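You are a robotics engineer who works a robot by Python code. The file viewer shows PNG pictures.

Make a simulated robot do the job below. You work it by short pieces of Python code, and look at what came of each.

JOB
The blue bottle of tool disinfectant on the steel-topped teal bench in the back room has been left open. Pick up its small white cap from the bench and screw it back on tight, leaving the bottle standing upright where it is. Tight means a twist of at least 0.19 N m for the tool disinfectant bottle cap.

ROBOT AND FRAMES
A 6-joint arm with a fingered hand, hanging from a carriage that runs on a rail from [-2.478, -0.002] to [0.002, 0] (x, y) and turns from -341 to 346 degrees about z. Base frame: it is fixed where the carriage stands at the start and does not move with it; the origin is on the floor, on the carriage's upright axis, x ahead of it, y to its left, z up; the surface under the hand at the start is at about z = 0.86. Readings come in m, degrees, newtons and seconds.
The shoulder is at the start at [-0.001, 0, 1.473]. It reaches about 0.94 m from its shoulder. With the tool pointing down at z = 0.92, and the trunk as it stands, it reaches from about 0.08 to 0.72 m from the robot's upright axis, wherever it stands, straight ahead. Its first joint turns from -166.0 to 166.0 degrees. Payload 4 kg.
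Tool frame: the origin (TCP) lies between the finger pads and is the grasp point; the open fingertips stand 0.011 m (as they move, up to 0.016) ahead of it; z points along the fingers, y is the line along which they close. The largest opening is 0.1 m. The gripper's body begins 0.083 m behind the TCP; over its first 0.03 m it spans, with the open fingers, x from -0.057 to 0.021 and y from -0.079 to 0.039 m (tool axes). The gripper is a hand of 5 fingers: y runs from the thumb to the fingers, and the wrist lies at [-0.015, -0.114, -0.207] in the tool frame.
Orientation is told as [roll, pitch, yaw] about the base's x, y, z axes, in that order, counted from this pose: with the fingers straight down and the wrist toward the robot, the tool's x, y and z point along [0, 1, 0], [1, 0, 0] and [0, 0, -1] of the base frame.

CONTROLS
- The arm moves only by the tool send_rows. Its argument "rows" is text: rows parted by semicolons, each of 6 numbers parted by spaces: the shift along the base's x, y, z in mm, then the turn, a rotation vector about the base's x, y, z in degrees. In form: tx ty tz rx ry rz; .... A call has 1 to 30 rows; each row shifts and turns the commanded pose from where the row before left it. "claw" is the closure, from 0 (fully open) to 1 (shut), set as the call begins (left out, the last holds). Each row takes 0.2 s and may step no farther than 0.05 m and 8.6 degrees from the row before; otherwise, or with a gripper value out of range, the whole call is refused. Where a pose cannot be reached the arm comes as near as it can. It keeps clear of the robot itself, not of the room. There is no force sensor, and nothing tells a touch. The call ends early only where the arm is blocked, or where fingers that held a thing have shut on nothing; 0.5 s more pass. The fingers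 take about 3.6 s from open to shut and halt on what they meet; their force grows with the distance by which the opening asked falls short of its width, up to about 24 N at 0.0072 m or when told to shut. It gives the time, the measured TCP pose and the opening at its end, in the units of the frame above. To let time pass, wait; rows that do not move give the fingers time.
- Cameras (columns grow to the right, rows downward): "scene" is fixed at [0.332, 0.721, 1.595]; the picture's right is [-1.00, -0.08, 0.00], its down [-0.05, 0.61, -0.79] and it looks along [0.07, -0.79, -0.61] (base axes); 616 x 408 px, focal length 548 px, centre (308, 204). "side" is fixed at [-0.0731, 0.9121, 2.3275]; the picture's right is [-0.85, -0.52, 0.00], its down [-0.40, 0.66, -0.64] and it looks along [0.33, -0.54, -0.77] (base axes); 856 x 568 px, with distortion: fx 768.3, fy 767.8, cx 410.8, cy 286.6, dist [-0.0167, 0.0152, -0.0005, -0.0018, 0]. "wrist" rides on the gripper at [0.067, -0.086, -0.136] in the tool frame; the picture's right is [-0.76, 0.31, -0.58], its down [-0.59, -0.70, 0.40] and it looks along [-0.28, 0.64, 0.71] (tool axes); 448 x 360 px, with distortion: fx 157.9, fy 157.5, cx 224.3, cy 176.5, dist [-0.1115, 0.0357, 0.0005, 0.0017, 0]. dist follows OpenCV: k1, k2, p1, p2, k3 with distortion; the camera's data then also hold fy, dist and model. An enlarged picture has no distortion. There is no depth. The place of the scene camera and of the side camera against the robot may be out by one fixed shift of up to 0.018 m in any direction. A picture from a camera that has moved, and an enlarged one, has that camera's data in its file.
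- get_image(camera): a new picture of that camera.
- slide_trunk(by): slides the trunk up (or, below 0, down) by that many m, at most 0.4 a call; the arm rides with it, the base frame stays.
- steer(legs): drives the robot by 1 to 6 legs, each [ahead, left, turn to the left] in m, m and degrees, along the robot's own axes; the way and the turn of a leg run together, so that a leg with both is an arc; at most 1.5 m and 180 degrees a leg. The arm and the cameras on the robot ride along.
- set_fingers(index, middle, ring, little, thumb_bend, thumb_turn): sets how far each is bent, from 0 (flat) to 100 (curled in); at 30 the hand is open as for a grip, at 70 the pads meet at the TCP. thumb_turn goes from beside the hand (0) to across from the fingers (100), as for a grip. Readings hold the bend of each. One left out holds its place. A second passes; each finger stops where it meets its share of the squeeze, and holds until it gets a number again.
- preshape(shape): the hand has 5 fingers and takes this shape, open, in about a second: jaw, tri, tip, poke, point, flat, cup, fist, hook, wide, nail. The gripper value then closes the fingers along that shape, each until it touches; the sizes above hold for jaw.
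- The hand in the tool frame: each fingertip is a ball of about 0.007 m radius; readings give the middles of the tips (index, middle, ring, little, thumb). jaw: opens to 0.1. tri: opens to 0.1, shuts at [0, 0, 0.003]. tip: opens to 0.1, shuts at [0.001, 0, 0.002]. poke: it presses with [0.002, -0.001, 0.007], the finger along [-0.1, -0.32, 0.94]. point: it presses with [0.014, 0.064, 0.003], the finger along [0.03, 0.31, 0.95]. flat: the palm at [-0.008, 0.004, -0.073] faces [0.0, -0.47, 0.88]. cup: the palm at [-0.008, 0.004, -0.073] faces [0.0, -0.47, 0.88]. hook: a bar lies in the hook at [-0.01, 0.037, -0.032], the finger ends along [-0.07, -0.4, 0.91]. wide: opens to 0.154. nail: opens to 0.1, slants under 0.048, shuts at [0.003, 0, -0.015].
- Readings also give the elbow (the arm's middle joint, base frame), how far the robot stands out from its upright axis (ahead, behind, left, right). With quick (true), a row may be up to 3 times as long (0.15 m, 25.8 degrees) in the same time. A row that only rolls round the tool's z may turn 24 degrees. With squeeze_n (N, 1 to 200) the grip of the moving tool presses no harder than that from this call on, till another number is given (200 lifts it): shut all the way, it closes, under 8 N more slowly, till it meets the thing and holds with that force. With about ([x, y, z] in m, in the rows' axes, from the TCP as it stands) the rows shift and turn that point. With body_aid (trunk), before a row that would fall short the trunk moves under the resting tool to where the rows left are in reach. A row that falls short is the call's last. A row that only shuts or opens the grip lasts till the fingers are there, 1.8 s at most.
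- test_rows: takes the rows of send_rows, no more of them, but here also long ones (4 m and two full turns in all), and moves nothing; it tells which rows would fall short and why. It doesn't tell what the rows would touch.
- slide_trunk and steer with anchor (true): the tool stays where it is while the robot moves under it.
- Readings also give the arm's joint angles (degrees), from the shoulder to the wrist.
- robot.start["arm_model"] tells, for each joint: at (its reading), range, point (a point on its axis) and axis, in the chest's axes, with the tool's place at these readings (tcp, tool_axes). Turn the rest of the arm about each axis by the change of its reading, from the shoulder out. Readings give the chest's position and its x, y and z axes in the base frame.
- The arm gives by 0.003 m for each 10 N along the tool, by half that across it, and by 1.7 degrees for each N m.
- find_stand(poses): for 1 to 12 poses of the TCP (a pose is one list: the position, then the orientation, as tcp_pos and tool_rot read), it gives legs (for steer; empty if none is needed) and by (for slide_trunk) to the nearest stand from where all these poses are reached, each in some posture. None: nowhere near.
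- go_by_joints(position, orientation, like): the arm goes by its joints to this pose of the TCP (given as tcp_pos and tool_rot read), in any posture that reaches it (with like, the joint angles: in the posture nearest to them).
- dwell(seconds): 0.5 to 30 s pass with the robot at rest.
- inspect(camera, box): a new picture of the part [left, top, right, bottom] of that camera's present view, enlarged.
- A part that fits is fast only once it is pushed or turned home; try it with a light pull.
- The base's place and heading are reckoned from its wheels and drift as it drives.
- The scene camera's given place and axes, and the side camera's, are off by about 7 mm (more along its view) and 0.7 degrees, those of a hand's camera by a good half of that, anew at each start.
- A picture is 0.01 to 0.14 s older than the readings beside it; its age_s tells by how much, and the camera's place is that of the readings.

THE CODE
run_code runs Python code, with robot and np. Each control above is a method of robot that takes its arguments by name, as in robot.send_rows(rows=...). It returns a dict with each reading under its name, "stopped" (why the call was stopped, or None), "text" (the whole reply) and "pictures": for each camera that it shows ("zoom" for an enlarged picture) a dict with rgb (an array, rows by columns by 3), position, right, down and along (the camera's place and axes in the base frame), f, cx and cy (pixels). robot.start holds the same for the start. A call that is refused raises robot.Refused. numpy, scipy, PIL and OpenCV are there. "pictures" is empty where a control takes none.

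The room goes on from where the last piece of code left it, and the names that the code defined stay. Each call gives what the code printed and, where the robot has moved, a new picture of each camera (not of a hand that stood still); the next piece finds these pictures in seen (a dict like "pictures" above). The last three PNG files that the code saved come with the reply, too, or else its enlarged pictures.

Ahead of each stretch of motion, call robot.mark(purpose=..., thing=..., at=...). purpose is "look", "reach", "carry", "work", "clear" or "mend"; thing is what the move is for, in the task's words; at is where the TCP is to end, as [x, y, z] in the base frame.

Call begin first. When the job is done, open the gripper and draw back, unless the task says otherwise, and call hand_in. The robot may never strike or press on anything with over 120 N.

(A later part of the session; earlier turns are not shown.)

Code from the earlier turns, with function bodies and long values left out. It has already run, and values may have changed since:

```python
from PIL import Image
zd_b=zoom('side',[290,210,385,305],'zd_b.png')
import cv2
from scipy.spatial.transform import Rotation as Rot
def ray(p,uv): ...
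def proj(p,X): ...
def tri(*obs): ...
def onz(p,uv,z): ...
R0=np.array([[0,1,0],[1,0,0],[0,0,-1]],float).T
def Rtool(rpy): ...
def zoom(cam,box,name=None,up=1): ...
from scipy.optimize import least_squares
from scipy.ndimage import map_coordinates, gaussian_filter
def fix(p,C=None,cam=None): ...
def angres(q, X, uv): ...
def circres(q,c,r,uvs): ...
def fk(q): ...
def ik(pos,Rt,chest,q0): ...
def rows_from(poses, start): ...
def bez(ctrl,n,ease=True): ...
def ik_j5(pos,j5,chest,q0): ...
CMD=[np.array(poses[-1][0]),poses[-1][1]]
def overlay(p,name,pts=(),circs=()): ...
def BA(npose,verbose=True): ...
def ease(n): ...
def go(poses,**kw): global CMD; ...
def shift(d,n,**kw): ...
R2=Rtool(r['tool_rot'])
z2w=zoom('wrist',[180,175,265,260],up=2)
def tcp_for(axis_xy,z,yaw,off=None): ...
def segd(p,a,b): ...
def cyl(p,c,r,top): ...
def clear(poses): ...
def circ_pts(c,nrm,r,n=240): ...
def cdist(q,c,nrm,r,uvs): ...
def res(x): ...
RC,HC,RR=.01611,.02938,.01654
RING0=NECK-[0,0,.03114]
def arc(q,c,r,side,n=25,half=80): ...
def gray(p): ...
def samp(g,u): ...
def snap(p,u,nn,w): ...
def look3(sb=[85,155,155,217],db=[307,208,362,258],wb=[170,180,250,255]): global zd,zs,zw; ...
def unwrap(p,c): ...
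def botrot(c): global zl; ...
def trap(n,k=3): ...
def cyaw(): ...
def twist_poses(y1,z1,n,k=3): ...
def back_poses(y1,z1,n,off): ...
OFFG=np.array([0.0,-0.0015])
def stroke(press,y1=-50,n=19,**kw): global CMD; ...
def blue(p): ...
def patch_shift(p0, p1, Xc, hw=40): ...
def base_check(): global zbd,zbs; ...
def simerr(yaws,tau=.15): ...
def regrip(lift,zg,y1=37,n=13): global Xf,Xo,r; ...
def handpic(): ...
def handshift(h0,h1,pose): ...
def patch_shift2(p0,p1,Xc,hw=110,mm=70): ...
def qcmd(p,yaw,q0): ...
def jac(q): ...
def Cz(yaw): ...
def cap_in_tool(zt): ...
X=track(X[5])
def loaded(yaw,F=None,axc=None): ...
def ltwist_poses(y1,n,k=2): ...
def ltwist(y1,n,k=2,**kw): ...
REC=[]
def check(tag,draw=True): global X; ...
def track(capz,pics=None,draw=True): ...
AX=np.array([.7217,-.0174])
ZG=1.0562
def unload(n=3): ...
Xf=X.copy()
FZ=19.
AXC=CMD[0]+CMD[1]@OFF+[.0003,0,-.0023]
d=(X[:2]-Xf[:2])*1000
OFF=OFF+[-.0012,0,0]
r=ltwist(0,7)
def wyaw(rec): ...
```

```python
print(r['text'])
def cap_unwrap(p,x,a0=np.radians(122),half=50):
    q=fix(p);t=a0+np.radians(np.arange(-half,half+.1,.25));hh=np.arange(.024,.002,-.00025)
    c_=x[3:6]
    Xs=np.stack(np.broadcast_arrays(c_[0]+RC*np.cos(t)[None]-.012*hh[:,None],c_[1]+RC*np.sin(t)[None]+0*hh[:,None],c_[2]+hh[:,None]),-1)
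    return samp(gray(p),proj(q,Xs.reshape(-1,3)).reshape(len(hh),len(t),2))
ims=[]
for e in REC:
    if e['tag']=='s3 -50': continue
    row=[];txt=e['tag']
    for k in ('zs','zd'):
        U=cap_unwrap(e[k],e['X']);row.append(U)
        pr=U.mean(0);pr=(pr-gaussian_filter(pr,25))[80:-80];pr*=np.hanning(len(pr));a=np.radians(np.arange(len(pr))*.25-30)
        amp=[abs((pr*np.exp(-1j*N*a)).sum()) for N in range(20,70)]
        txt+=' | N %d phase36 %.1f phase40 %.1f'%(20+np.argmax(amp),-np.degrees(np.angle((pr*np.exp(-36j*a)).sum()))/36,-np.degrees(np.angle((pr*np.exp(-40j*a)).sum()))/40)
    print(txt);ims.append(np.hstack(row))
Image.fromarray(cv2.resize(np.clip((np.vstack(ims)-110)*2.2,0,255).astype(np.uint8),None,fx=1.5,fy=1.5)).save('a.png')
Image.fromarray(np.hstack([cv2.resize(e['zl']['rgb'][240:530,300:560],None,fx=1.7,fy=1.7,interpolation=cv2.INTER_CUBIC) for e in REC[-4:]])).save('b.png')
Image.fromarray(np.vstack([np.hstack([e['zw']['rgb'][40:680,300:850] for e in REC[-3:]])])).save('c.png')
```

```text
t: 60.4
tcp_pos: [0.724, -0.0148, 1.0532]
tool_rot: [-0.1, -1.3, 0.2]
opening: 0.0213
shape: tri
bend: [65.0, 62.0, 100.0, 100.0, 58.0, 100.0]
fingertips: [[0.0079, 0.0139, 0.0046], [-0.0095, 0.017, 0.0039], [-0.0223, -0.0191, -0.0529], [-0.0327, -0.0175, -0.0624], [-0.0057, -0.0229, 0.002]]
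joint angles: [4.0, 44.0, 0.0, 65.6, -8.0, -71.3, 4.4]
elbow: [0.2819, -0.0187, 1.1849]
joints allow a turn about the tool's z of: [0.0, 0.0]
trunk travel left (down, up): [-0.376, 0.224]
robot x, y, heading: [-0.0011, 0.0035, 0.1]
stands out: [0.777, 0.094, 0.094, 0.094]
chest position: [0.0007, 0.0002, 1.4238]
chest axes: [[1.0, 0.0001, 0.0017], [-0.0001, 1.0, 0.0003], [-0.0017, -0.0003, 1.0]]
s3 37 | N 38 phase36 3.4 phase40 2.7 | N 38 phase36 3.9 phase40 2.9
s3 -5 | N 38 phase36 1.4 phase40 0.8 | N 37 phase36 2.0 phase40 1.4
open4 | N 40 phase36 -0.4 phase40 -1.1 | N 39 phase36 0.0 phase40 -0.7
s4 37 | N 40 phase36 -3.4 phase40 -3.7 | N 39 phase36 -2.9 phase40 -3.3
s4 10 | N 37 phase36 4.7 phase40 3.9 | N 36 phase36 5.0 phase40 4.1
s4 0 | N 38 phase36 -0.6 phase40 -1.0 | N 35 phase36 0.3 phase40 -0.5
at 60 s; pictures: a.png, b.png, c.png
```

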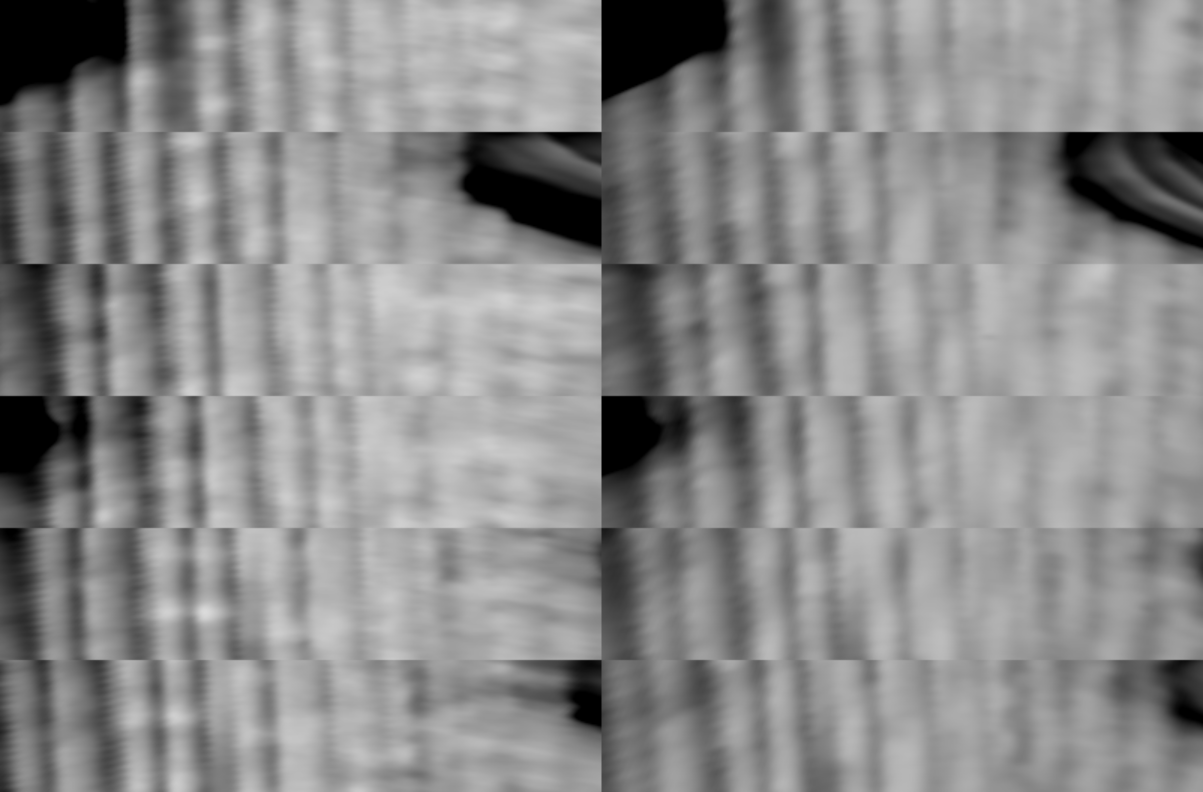

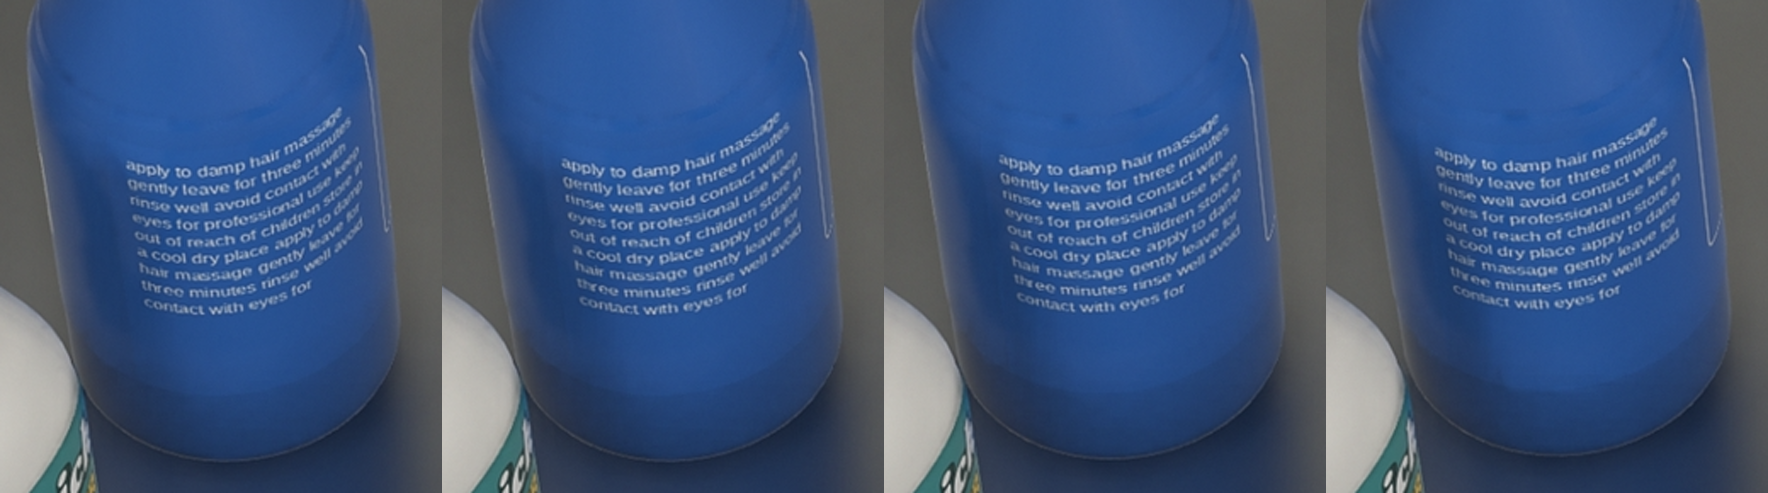

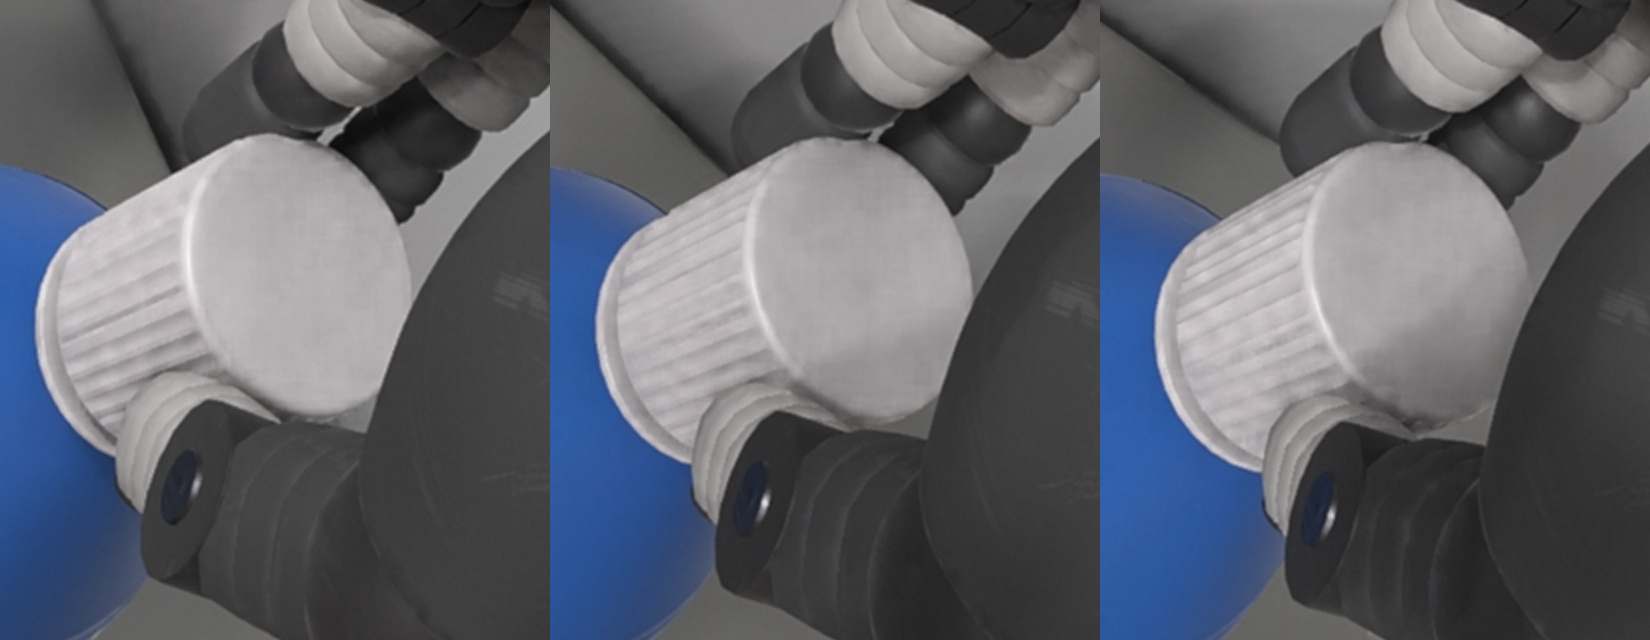

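```python
for e in REC: print(e['tag'],e['r']['chest axes'],e['r']['chest position'],((np.array(e['r']['tcp_pos'])-e['cmd'][0])*1000).round(1),(e['X'][8:11]*1000).round(1))
def bl(p):
    if 'br' not in p:
        a=p['rgb'].astype(float);p['br']=gaussian_filter(a[...,2]-a[...,0],.8)
    return p['br']
def side_edge(p,z0,z1,sgn,rad=.0376,ch=bl):
    q=fix(p);v=(q['position']-RING0)[:2];v/=np.linalg.norm(v);tdir=np.array([-v[1],v[0],0])*sgn
    ss=np.arange(-.006,.006,.00005);zz=np.linspace(z0,z1,25)
    Xs=np.array([*RING0[:2],0])+(rad+ss)[None,:,None]*tdir+zz[:,None,None]*np.array([0,0,1.])
    pr=samp(ch(p),proj(q,Xs.reshape(-1,3)).reshape(len(zz),len(ss),2)).mean(0)
    d=-gaussian_filter(pr,4,order=1);i=d.argmax()
    return round(ss[i]*1000*sgn,2)
def near_edge(p,z,rad,ang):
    q=fix(p);v=(q['position']-RING0)[:2];a0=np.arctan2(v[1],v[0]);t=a0+np.radians(np.linspace(ang-10,ang+10,21))
    ss=np.arange(-.006,.004,.00005)
    Xs=np.stack(np.broadcast_arrays(RING0[0]+(rad+ss)[None]*np.cos(t)[:,None],RING0[1]+(rad+ss)[None]*np.sin(t)[:,None],z),-1)
    pr=samp(gray(p),proj(q,Xs.reshape(-1,3)).reshape(len(t),len(ss),2)).mean(0)
    d=-gaussian_filter(pr,8,order=2);return round(ss[d.argmax()]*1000,2)
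v=(fix(zd_b)['position']-RING0)[:2];v/=np.linalg.norm(v);td=np.array([-v[1],v[0]]);print('view',v,'right',td)
for tag,p,x in [('start',zd_b,RING0)]+[(e['tag'],e['zl'],e['X']) for e in REC]:
    d=(x[:2]-RING0[:2])*1000
    angs=np.array([-40,-20,0,20,40,60]);ne=np.array([near_edge(p,.8628,.0376,a) for a in angs])
    if tag=='start': ne0=ne
    A=np.stack([np.cos(np.radians(angs)),np.sin(np.radians(angs))],1);sol=np.linalg.lstsq(A,ne-ne0,rcond=None)[0]
    print(tag,'ring (toward,right)',round(d@v,2),round(d@td,2),'| right edge low/high',side_edge(p,.866,.882,1),side_edge(p,.965,.98,1),'| base',(ne-ne0).round(2),sol.round(2),'xy',(sol[0]*v+sol[1]*td).round(2),'ring xy',d.round(2))
```

```text
s3 37 [[1.0, 0.0001, 0.0018], [-0.0001, 1.0, 0.0002], [-0.0018, -0.0002, 1.0]] [0.0005, 0.0008, 1.4226] [ 7.7  0.8 12.9] [ 0.8 -0.1 -0.6]
s3 -5 [[1.0, 0.0, 0.0017], [0.0, 1.0, 0.0001], [-0.0017, -0.0001, 1.0]] [0.0004, 0.0007, 1.4226] [ 5.4  1.2 14. ] [ 0.1 -0.6 -1.1]
s3 -50 [[1.0, 0.0, 0.0018], [0.0, 1.0, -0.0001], [-0.0018, 0.0001, 1.0]] [0.0004, 0.0005, 1.4226] [ 6.9  0.  12.8] [-0.  -4.2 -4.6]
open4 [[1.0, 0.0, 0.0002], [0.0, 1.0, 0.0], [-0.0002, 0.0, 1.0]] [-0.0016, -0.0003, 1.4229] [ 0.8 -0.1  0.4] [ 1.4 -0.5  0.2]
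s4 37 [[1.0, 0.0, 0.0018], [0.0, 1.0, 0.0], [-0.0018, 0.0, 1.0]] [0.0008, -0.0, 1.424] [ 7.5  1.4 14.1] [-0.9 -1.  -0.7]
s4 10 [[1.0, 0.0, 0.0019], [0.0, 1.0, 0.0001], [-0.0019, -0.0001, 1.0]] [0.0008, 0.0001, 1.4237] [ 7.3  2.  15.4] [ 0.4 -1.3  0. ]
s4 0 [[1.0, 0.0001, 0.0017], [-0.0001, 1.0, 0.0003], [-0.0017, -0.0003, 1.0]] [0.0007, 0.0002, 1.4238] [ 7.9  1.4 15.1] [ 0.5 -1.7 -0.9]
view [-0.64901012  0.76077977] right [-0.76077977 -0.64901012]
start ring (toward,right) 0.0 0.0 | right edge low/high 2.05 1.95 | base [0. 0. 0. 0. 0. 0.] [0. 0.] xy [-0.  0.] ring xy [0. 0.]
s3 37 ring (toward,right) -0.67 -0.28 | right edge low/high 1.5 1.7 | base [-0.2  -0.4  -0.6  -0.75 -0.85  0.  ] [-0.58 -0.16] xy [ 0.5  -0.34] ring xy [ 0.65 -0.33]
s3 -5 ring (toward,right) -1.25 0.03 | right edge low/high 1.9 2.05 | base [-0.7 -0.8 -0.9 -0.9 -0.8  0. ] [-0.89  0.16] xy [ 0.46 -0.78] ring xy [ 0.78 -0.97]
s3 -50 ring (toward,right) -0.65 0.15 | right edge low/high 2.4 -0.95 | base [-0.9  -0.9  -0.85 -0.7  -0.45  0.  ] [-0.85  0.4 ] xy [ 0.25 -0.91] ring xy [ 0.31 -0.59]
open4 ring (toward,right) -1.2 0.07 | right edge low/high 2.4 2.35 | base [-1.05 -1.05 -1.05 -0.8  -0.5   0.  ] [-1.    0.48] xy [ 0.28 -1.07] ring xy [ 0.73 -0.96]
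s4 37 ring (toward,right) -1.13 0.28 | right edge low/high 2.6 2.5 | base [-1.1  -1.05 -1.   -0.75 -0.45  0.  ] [-0.98  0.52] xy [ 0.24 -1.08] ring xy [ 0.52 -1.04]
s4 10 ring (toward,right) -1.79 0.71 | right edge low/high 2.65 2.75 | base [-1.65 -1.75 -1.6  -1.35 -0.9   0.  ] [-1.62  0.73] xy [ 0.5 -1.7] ring xy [ 0.62 -1.82]
s4 0 ring (toward,right) -3.03 1.58 | right edge low/high 3.8 3.75 | base [-3.05 -2.95 -2.5  -1.8  -0.95  0.  ] [-2.56  1.57] xy [ 0.46 -2.97] ring xy [ 0.77 -3.33]
at 60 s; pictures: none, as the robot has not moved
```

```python
e=REC[-1]
Image.fromarray(np.vstack([np.hstack([p['rgb'] for p in e_['wz']]) for e_ in (REC[1],REC[4],REC[6])])).save('a.png')
for i in range(3):
    g=robot.get_image(camera='wrist');print({k:v for k,v in g.items() if k in('t','tcp_pos','tool_rot','joint angles')},wyaw(dict(w=g['pictures']['wrist'],cmd=CMD)))
for e in REC: print(e['tag'],wyaw(dict(w=e['zw'],cmd=e['cmd'])),wyaw(e),wyaw(dict(w=e['wz'][0],cmd=e['cmd'])),e['r']['tool_rot'])
```

```text
{} [ 0.17 -1.29  0.05]
{} [ 0.17 -1.29  0.05]
{} [ 0.17 -1.29  0.05]
s3 37 [-0.15 -0.79 -0.01] [-0.15 -0.79 -0.01] [-0.15 -0.79 -0.01] [-0.5, -0.4, 37.0]
s3 -5 [ 0.1  -0.98  0.03] [ 0.1  -0.98  0.03] [ 0.1  -0.98  0.03] [0.2, -0.9, -5.0]
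s3 -50 [-0.23 -1.05  0.05] [-0.23 -1.05  0.05] [-0.23 -1.05  0.05] [0.6, -0.8, -49.9]
open4 [ 0.12  0.12 -0.11] [ 0.12  0.12 -0.11] [ 0.12  0.12 -0.11] [0.1, 0.0, 36.9]
s4 37 [ 0.28 -0.87 -0.19] [ 0.28 -0.87 -0.19] [ 0.28 -0.87 -0.19] [-0.4, -0.7, 36.8]
s4 10 [-0.13 -1.17  0.26] [-0.13 -1.17  0.26] [-0.13 -1.17  0.26] [-0.3, -1.2, 10.3]
s4 0 [ 0.17 -1.29  0.05] [ 0.17 -1.29  0.05] [ 0.17 -1.29  0.05] [-0.1, -1.3, 0.2]
at 60 s; pictures: a.png
```

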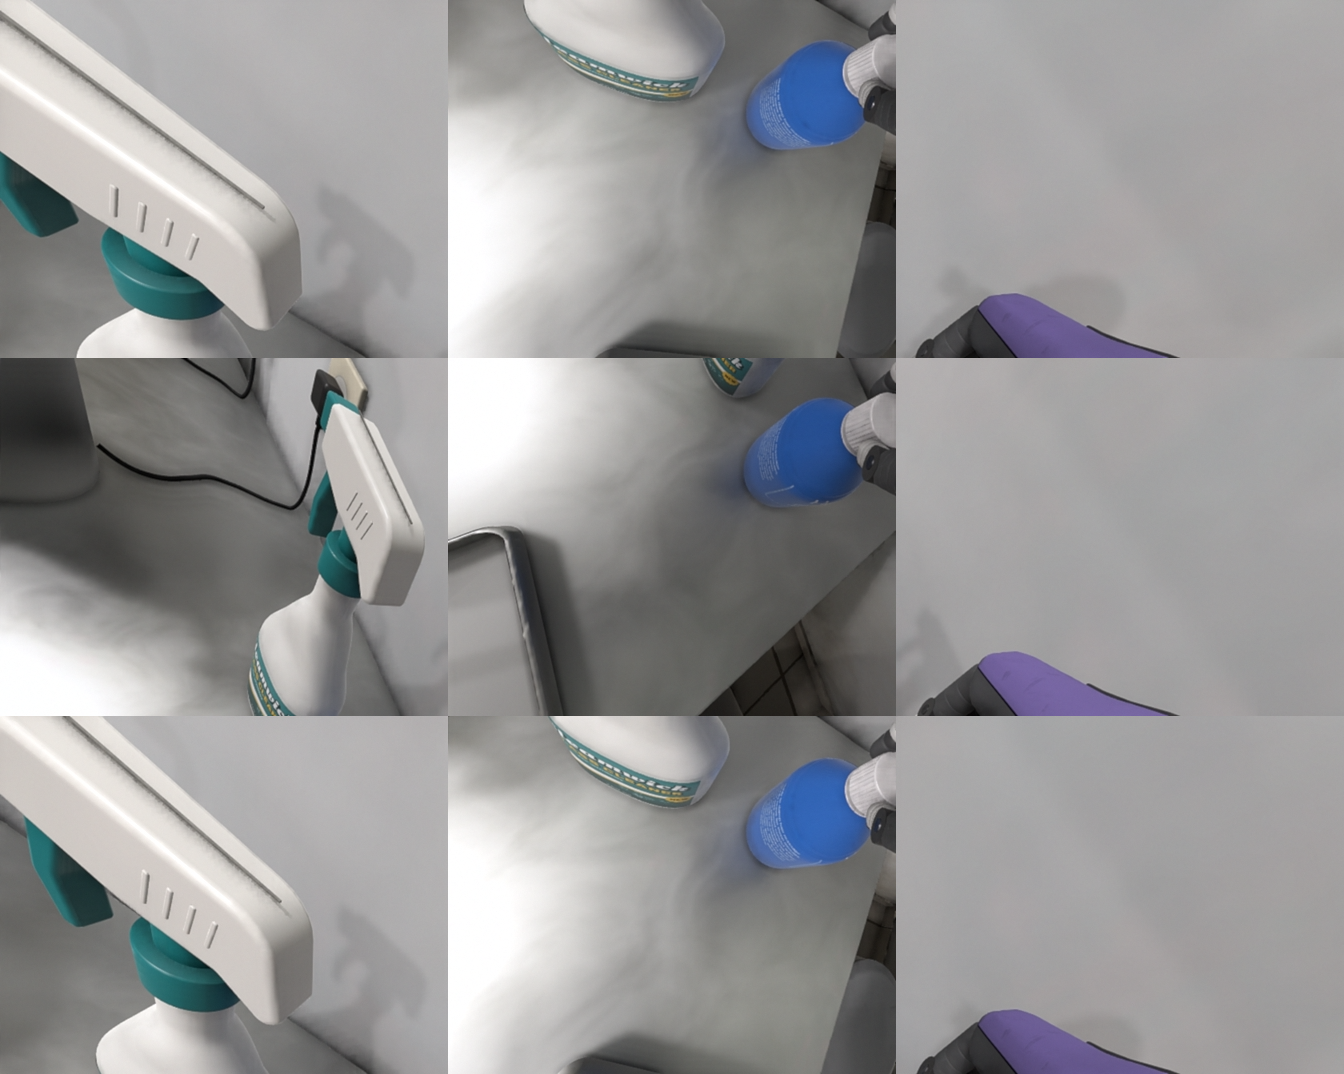

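```python
OFF=np.array([-.0008,-.002,0])
AXF=AXC+[-.0001,-.0019,.0022]   # axis for the unloaded hand
ys_=0+37*trap(11,3);ps=[]
d0=CMD[0]-(AXF-CMD[1]@OFF)
for y in ys_:
    R=Rtool([0,0,y]);k=min(1,y/11);ps.append((AXF-R@OFF+d0*(1-k),R))
robot.mark(purpose='mend',thing='turn the blue bottle back to how it stood',at=[float(v) for v in ps[-1][0].round(4)])
r=go(ps)
Xf[:2]=RING0[:2]+[.0009,-.0029]
check('back 37')
```

```text
stopped None | t 63.5 tcp [0.7229, -0.0187, 1.0557] rot [-0.1, -0.2, 36.7] open 0.0183 | cmd [ 0.7231 -0.0184  1.0557] [ 0.  0. 37.]
   tips [[0.0078, 0.0121, 0.003], [-0.0106, 0.0154, 0.0047], [-0.0073, -0.024, 0.0016]] q [14.3, 63.3, 0.0, 28.6, -53.0, -53.9, 2.5] chest z 1.4234
ring shift mm [ 2.14 -7.69 -0.11] | cap bottom rel ring [-0.12 -0.18  5.17] tilt [-0.1  1. ] | hand offset [-0.2 -0.4  0.4]
bottle turned deg 12.0 dz 4.0 match 0.86
back 37 give mm [-0.2 -0.3  0. ] yaw lag -0.3 cap in tool [-3.91 -2.57 -8.  ]
at 64 s; pictures: scene, wrist, side, a.png, b.png, c.png
```

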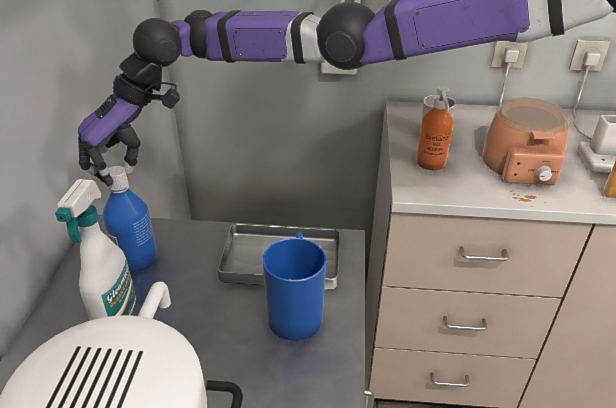

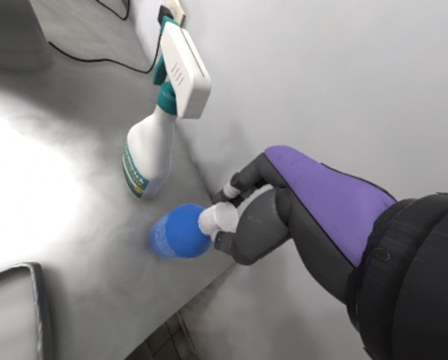

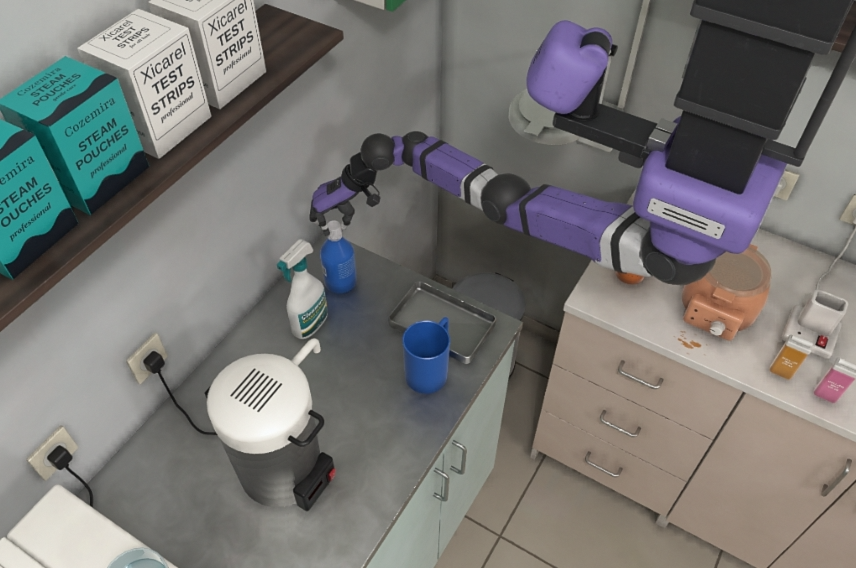

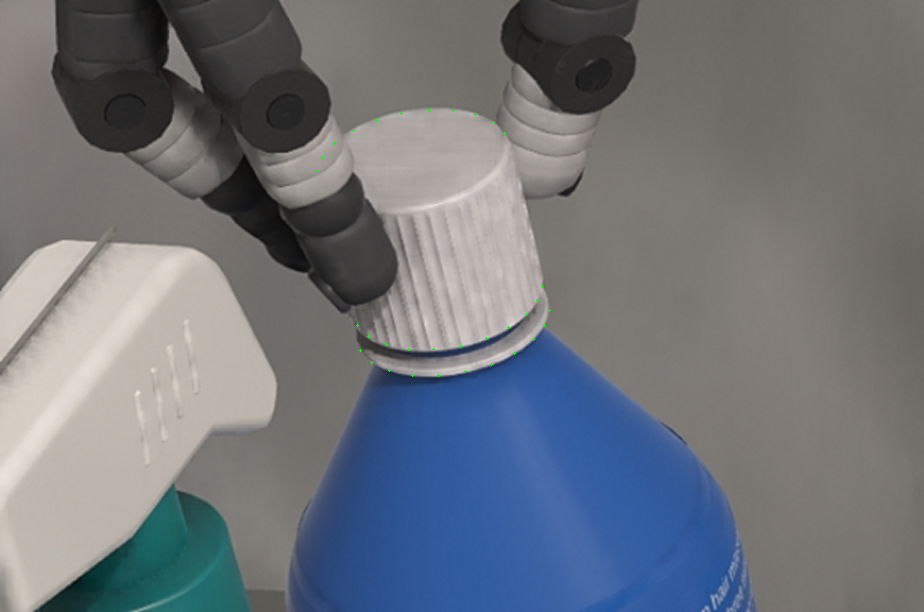

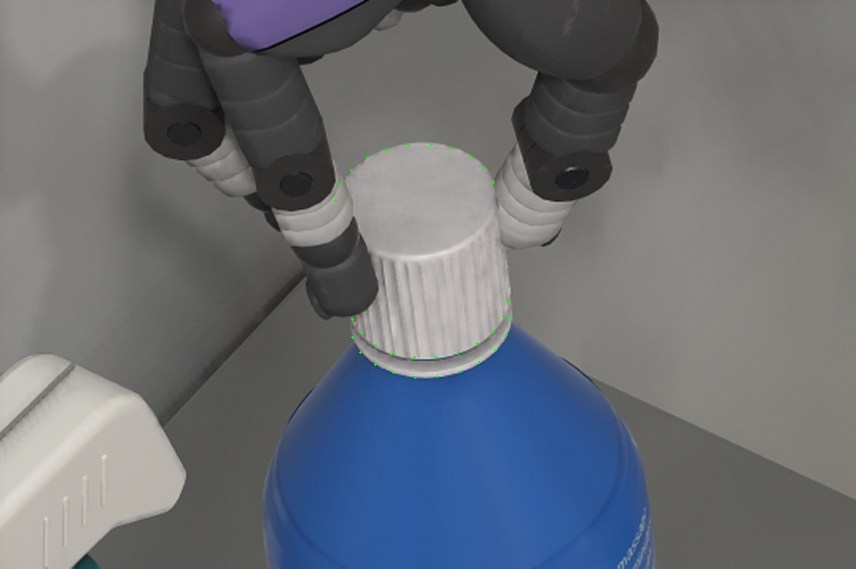

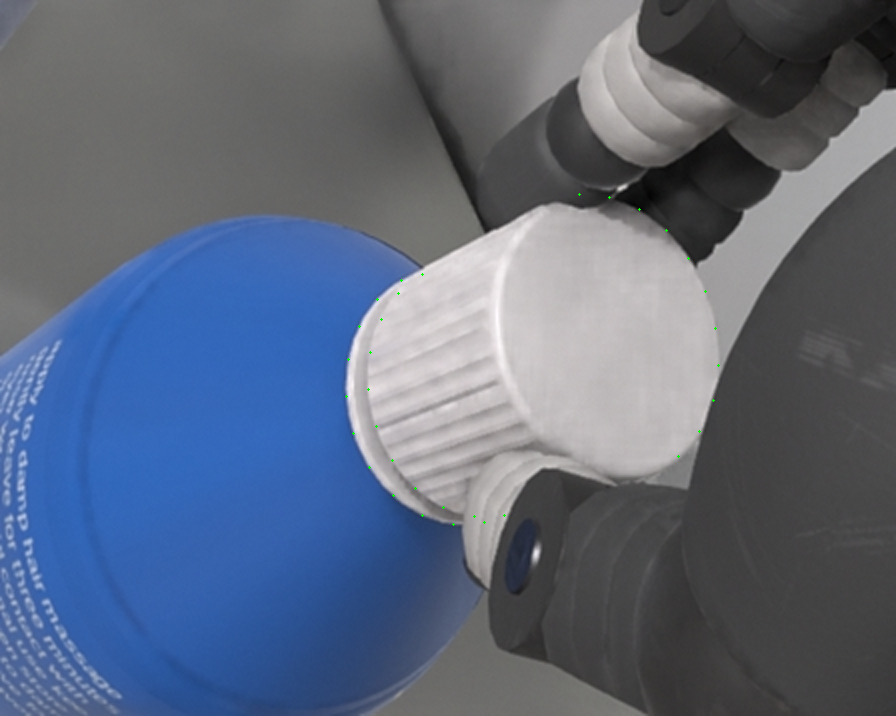

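```python
def base_xy(p,c0=np.zeros(2)):
    q=fix(p);a0=np.arctan2(v[1],v[0]);angs=np.array([-40,-25,-10,5,20,35,45])
    def ne(p,c):
        q=fix(p);out=[]
        for ang in angs:
            t=a0+np.radians(np.linspace(ang-8,ang+8,17));ss=np.arange(-.005,.004,.00005)
            Xs=np.stack(np.broadcast_arrays(RING0[0]+c[0]+(.0376+ss)[None]*np.cos(t)[:,None],RING0[1]+c[1]+(.0376+ss)[None]*np.sin(t)[:,None],.8628),-1)
            pr=samp(gray(p),proj(q,Xs.reshape(-1,3)).reshape(len(t),len(ss),2)).mean(0)
            d=-gaussian_filter(pr,8,order=2,mode='nearest');d[:15]=0;d[-15:]=0;out.append(ss[d.argmax()])
        return np.array(out)
    A=np.stack([np.cos(a0+np.radians(angs)),np.sin(a0+np.radians(angs))],1);n0=ne(zd_b,np.zeros(2));c=np.array(c0,float)
    for _ in range(2):
        dd=ne(p,c)-n0;c=c+least_squares(lambda x:(A@x-dd)*1e4,[0,0],loss='soft_l1',x_scale=1e-3).x
    return c
print('base now',(base_xy(zl,X[:2]-RING0[:2])*1000).round(2))
Y5=22
robot.mark(purpose='reach',thing='cap on the bottle, wider grip for the last tightening',at=[0.721,-0.012,1.0545])
r=shift([0,0,-.001],4,claw=0.47);assert r['opening']>0.045
def track_near(draw=False):
    global X,RING0
    keep=RING0.copy();c=X[:2].copy()
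    import io,contextlib
    RING0=np.array([*c,keep[2]])
    with contextlib.redirect_stdout(io.StringIO()): X=track(X[5],draw=draw)
    RING0=keep
    print('ring',((X[:3]-RING0)*1000).round(2),'cap rel ring',((X[3:6]-X[:3])*1000).round(2),'hand off',(X[8:11]*1000).round(1))
look3();track_near();Xf=X.copy();botrot(Xf[:3]);print('base',(base_xy(zl,X[:2]-RING0[:2])*1000).round(2),'cap in tool',cap_in_tool(-.007))
```

```text
base now [ 1.65 -7.85]
stopped None | t 66.5 tcp [0.7243, -0.0171, 1.0554] rot [-0.1, -0.3, 36.7] open 0.0545 | cmd [ 0.7231 -0.0184  1.0547] [ 0.  0. 37.]
   tips [[0.0086, 0.0331, 0.0034], [-0.0088, 0.0326, 0.0039], [0.0001, -0.0337, 0.0031]] q [14.2, 63.4, 0.0, 28.2, -52.5, -53.7, 2.0] chest z 1.4235
ring [ 1.   -7.25 -0.19] cap rel ring [-0.04  0.18  5.29] hand off [-0.7 -1.5  1.6]
bottle turned deg 8.75 dz 0.0 match 0.97
base [ 0.53 -7.18] cap in tool [-4.02 -3.93 -7.  ]
at 67 s; pictures: scene, wrist, side, 223_zoom.png, 224_zoom.png, 225_zoom.png
```

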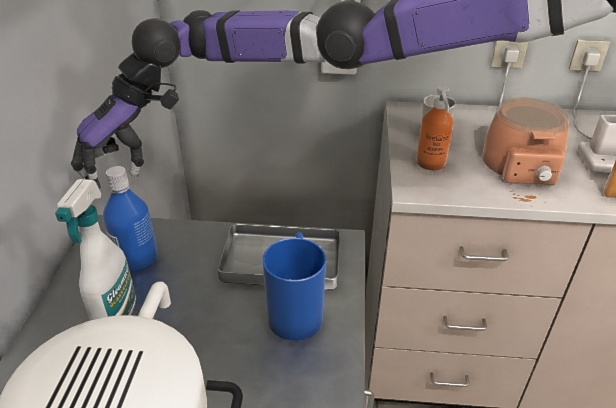

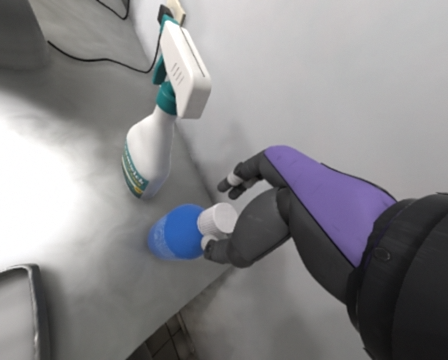

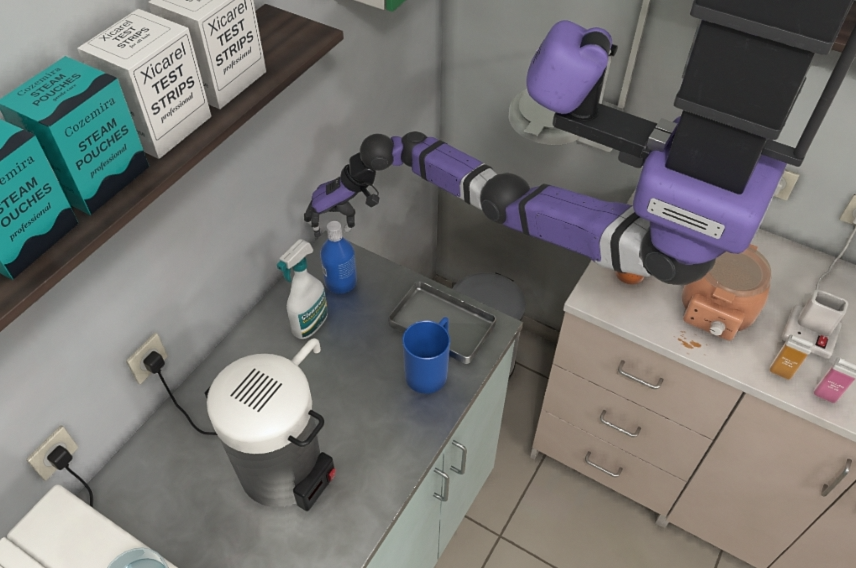

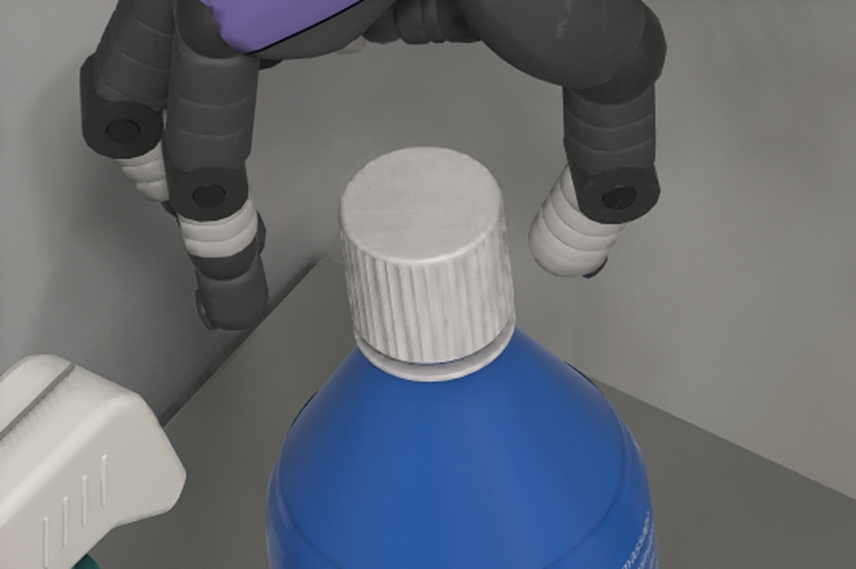

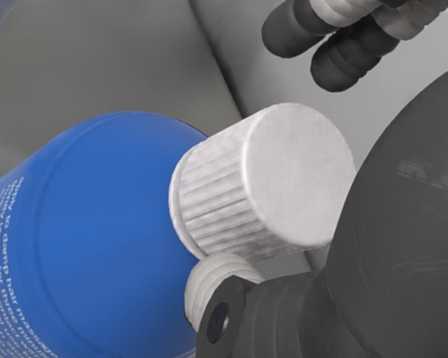

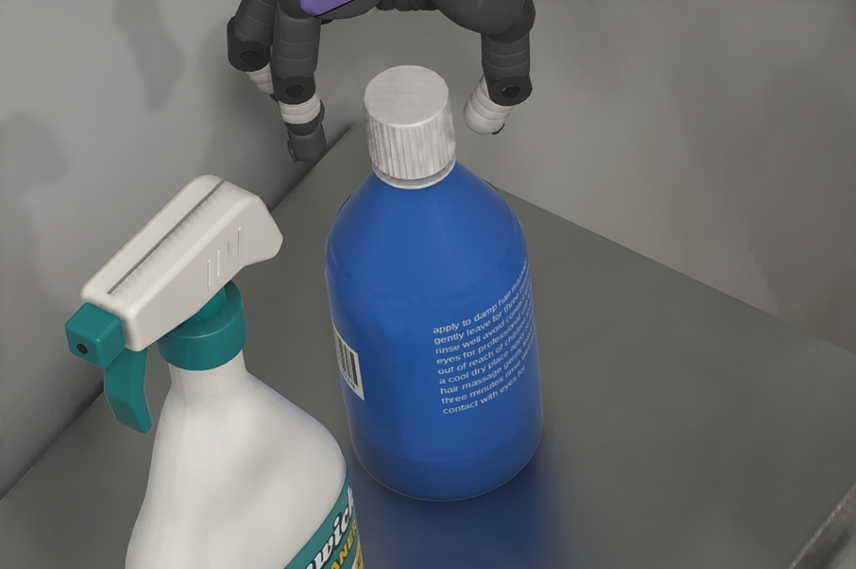

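```python
AX=np.array([.7221,-.0244]);OFF5=np.array([-.0105,-.002,0])
pT,RT=tcp_for(AX,1.0765,Y5,OFF5);p0=CMD[0].copy()
ps=[(p0+(pT-p0)*[e,e,ez],Rtool([0,0,37+(Y5-37)*e])) for e,ez in zip((.1,.4,.8,1),(.25,.65,.92,1))]
r=go(ps)
r=robot.set_fingers(index=51,middle=48,ring=51,little=95,thumb_bend=48,thumb_turn=100);print(r['text'])
look3(sb=[75,130,165,210],db=[300,195,368,255],wb=[170,165,270,265]);track_near(True)
```

```text
stopped None | t 67.9 tcp [0.7197, -0.0135, 1.0779] rot [0.0, -0.1, 21.7] open 0.0545 | cmd [ 0.72   -0.0139  1.0765] [ 0.  0. 22.]
   tips [[0.0086, 0.0331, 0.0034], [-0.0088, 0.0326, 0.0039], [0.0001, -0.0337, 0.0031]] q [12.1, 54.7, 0.0, 51.1, -51.7, -64.6, 20.7] chest z 1.4235
t: 69.2
tcp_pos: [0.7198, -0.0137, 1.078]
tool_rot: [0.0, -0.1, 21.7]
opening: 0.0516
shape: fingers
bend: [50.0, 48.0, 73.0, 95.0, 48.0, 100.0]
fingertips: [[0.0059, 0.0312, 0.004], [-0.0096, 0.0338, 0.0038], [-0.0257, 0.0085, -0.0119], [-0.0313, -0.0194, -0.0465], [0.0005, -0.0347, 0.0033]]
joint angles: [12.1, 54.7, 0.0, 51.1, -51.7, -64.5, 20.7]
elbow: [0.316, -0.0677, 1.2388]
trunk travel left (down, up): [-0.376, 0.224]
robot x, y, heading: [-0.001, 0.0035, 0.1]
stands out: [0.788, 0.094, 0.094, 0.176]
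chest position: [-0.0021, -0.0002, 1.4235]
chest axes: [[1.0, 0.0, 0.0], [0.0, 1.0, 0.0], [0.0, 0.0, 1.0]]
ring [ 0.77 -6.89  0.01] cap rel ring [-0.06  0.12  5.33] hand off [ 0.3 -0.1  0.6]
at 69 s; pictures: scene, wrist, side, a.png, b.png, c.png
```

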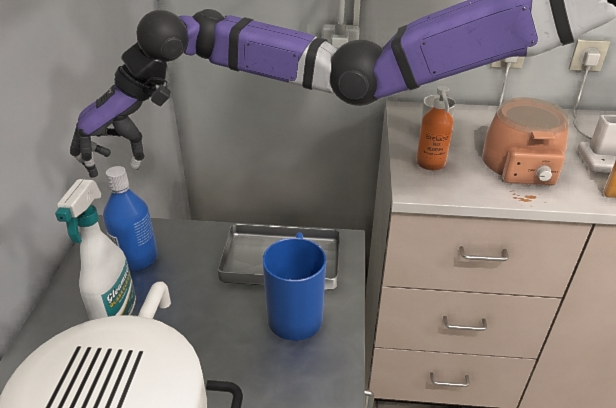

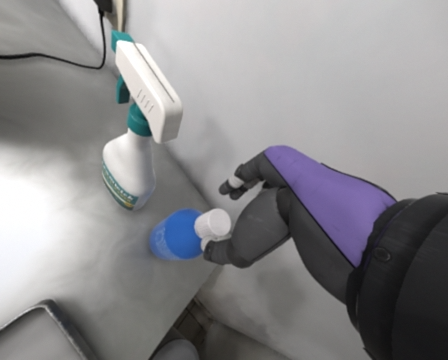

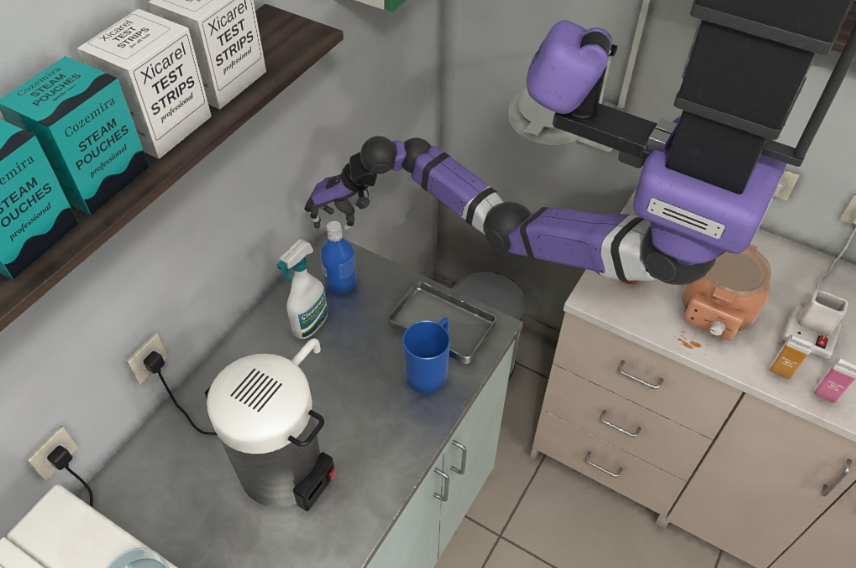

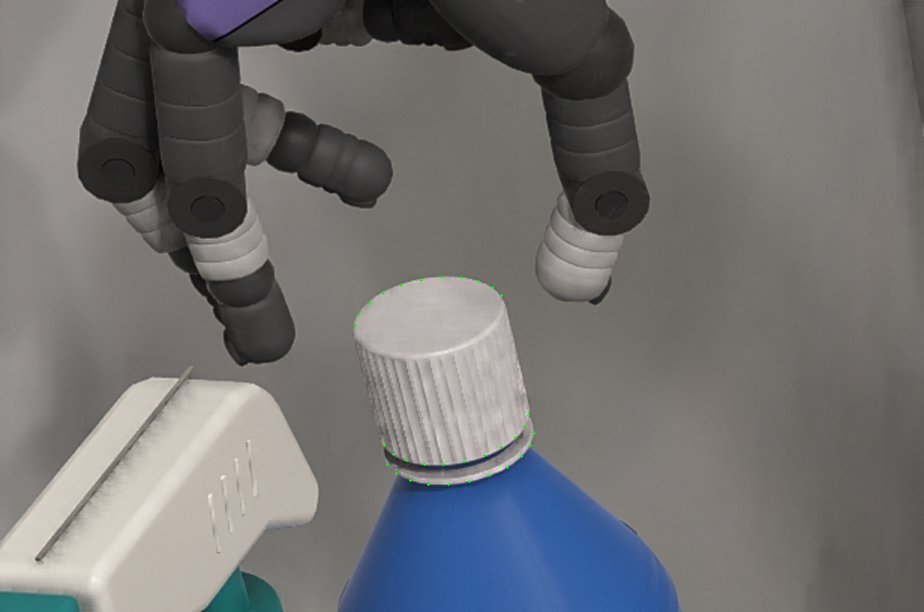

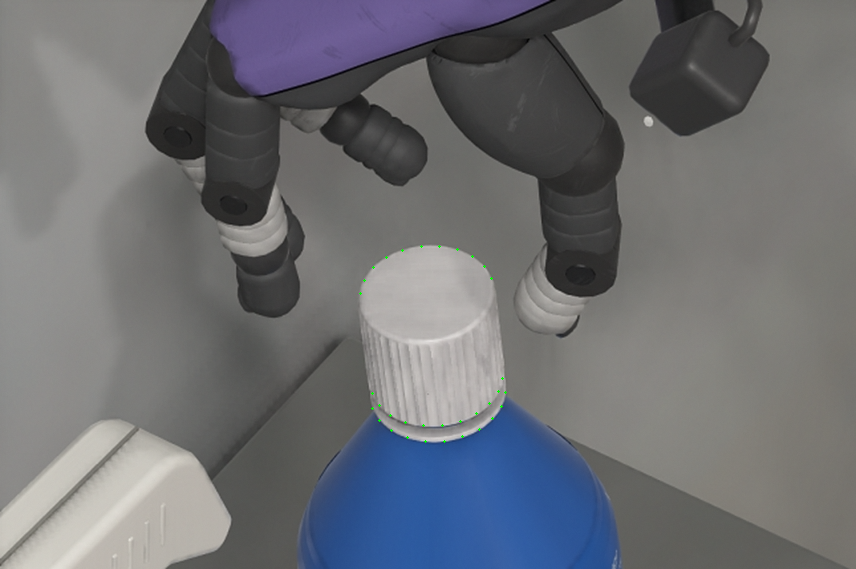

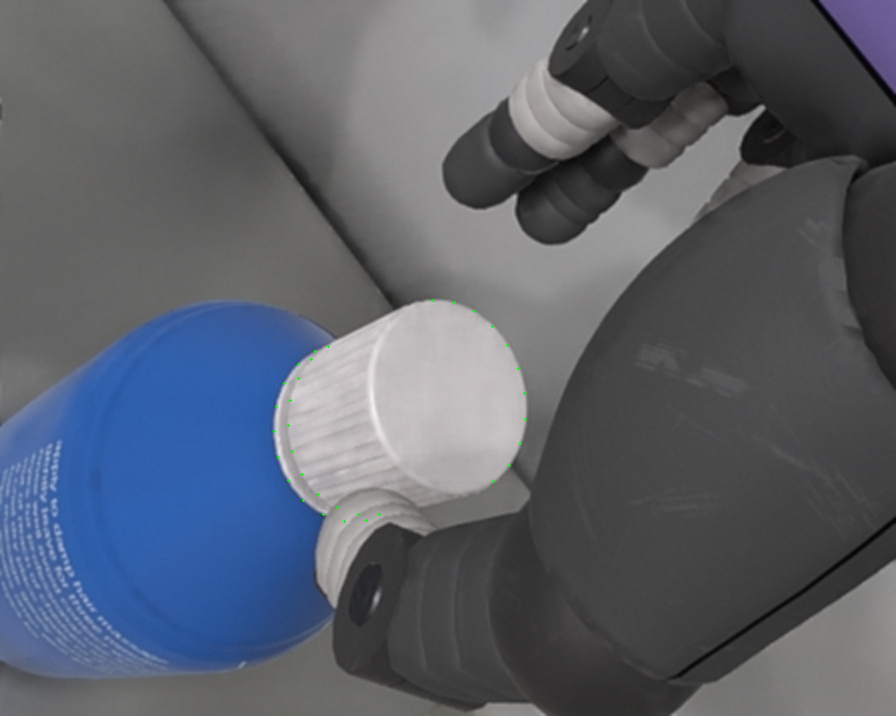

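```python
r=robot.set_fingers(ring=51);print(r['t'],r['bend'],r['fingertips'])
look3(sb=[75,130,165,210],db=[300,195,368,255],wb=[170,165,270,265]);track_near(True);print(cap_in_tool(.0155))
```

```text
70.5 [50.0, 48.0, 53.0, 95.0, 48.0, 100.0] [[0.0059, 0.0312, 0.004], [-0.0096, 0.0338, 0.0038], [-0.0276, 0.0293, -0.0001], [-0.0313, -0.0194, -0.0465], [0.0005, -0.0347, 0.0033]]
ring [ 0.77 -6.91  0.  ] cap rel ring [0.04 0.23 5.36] hand off [ 0.3 -0.2  0.6]
[-10.54  -0.86  15.5 ]
at 70 s; pictures: scene, wrist, side, a.png, b.png, c.png
```

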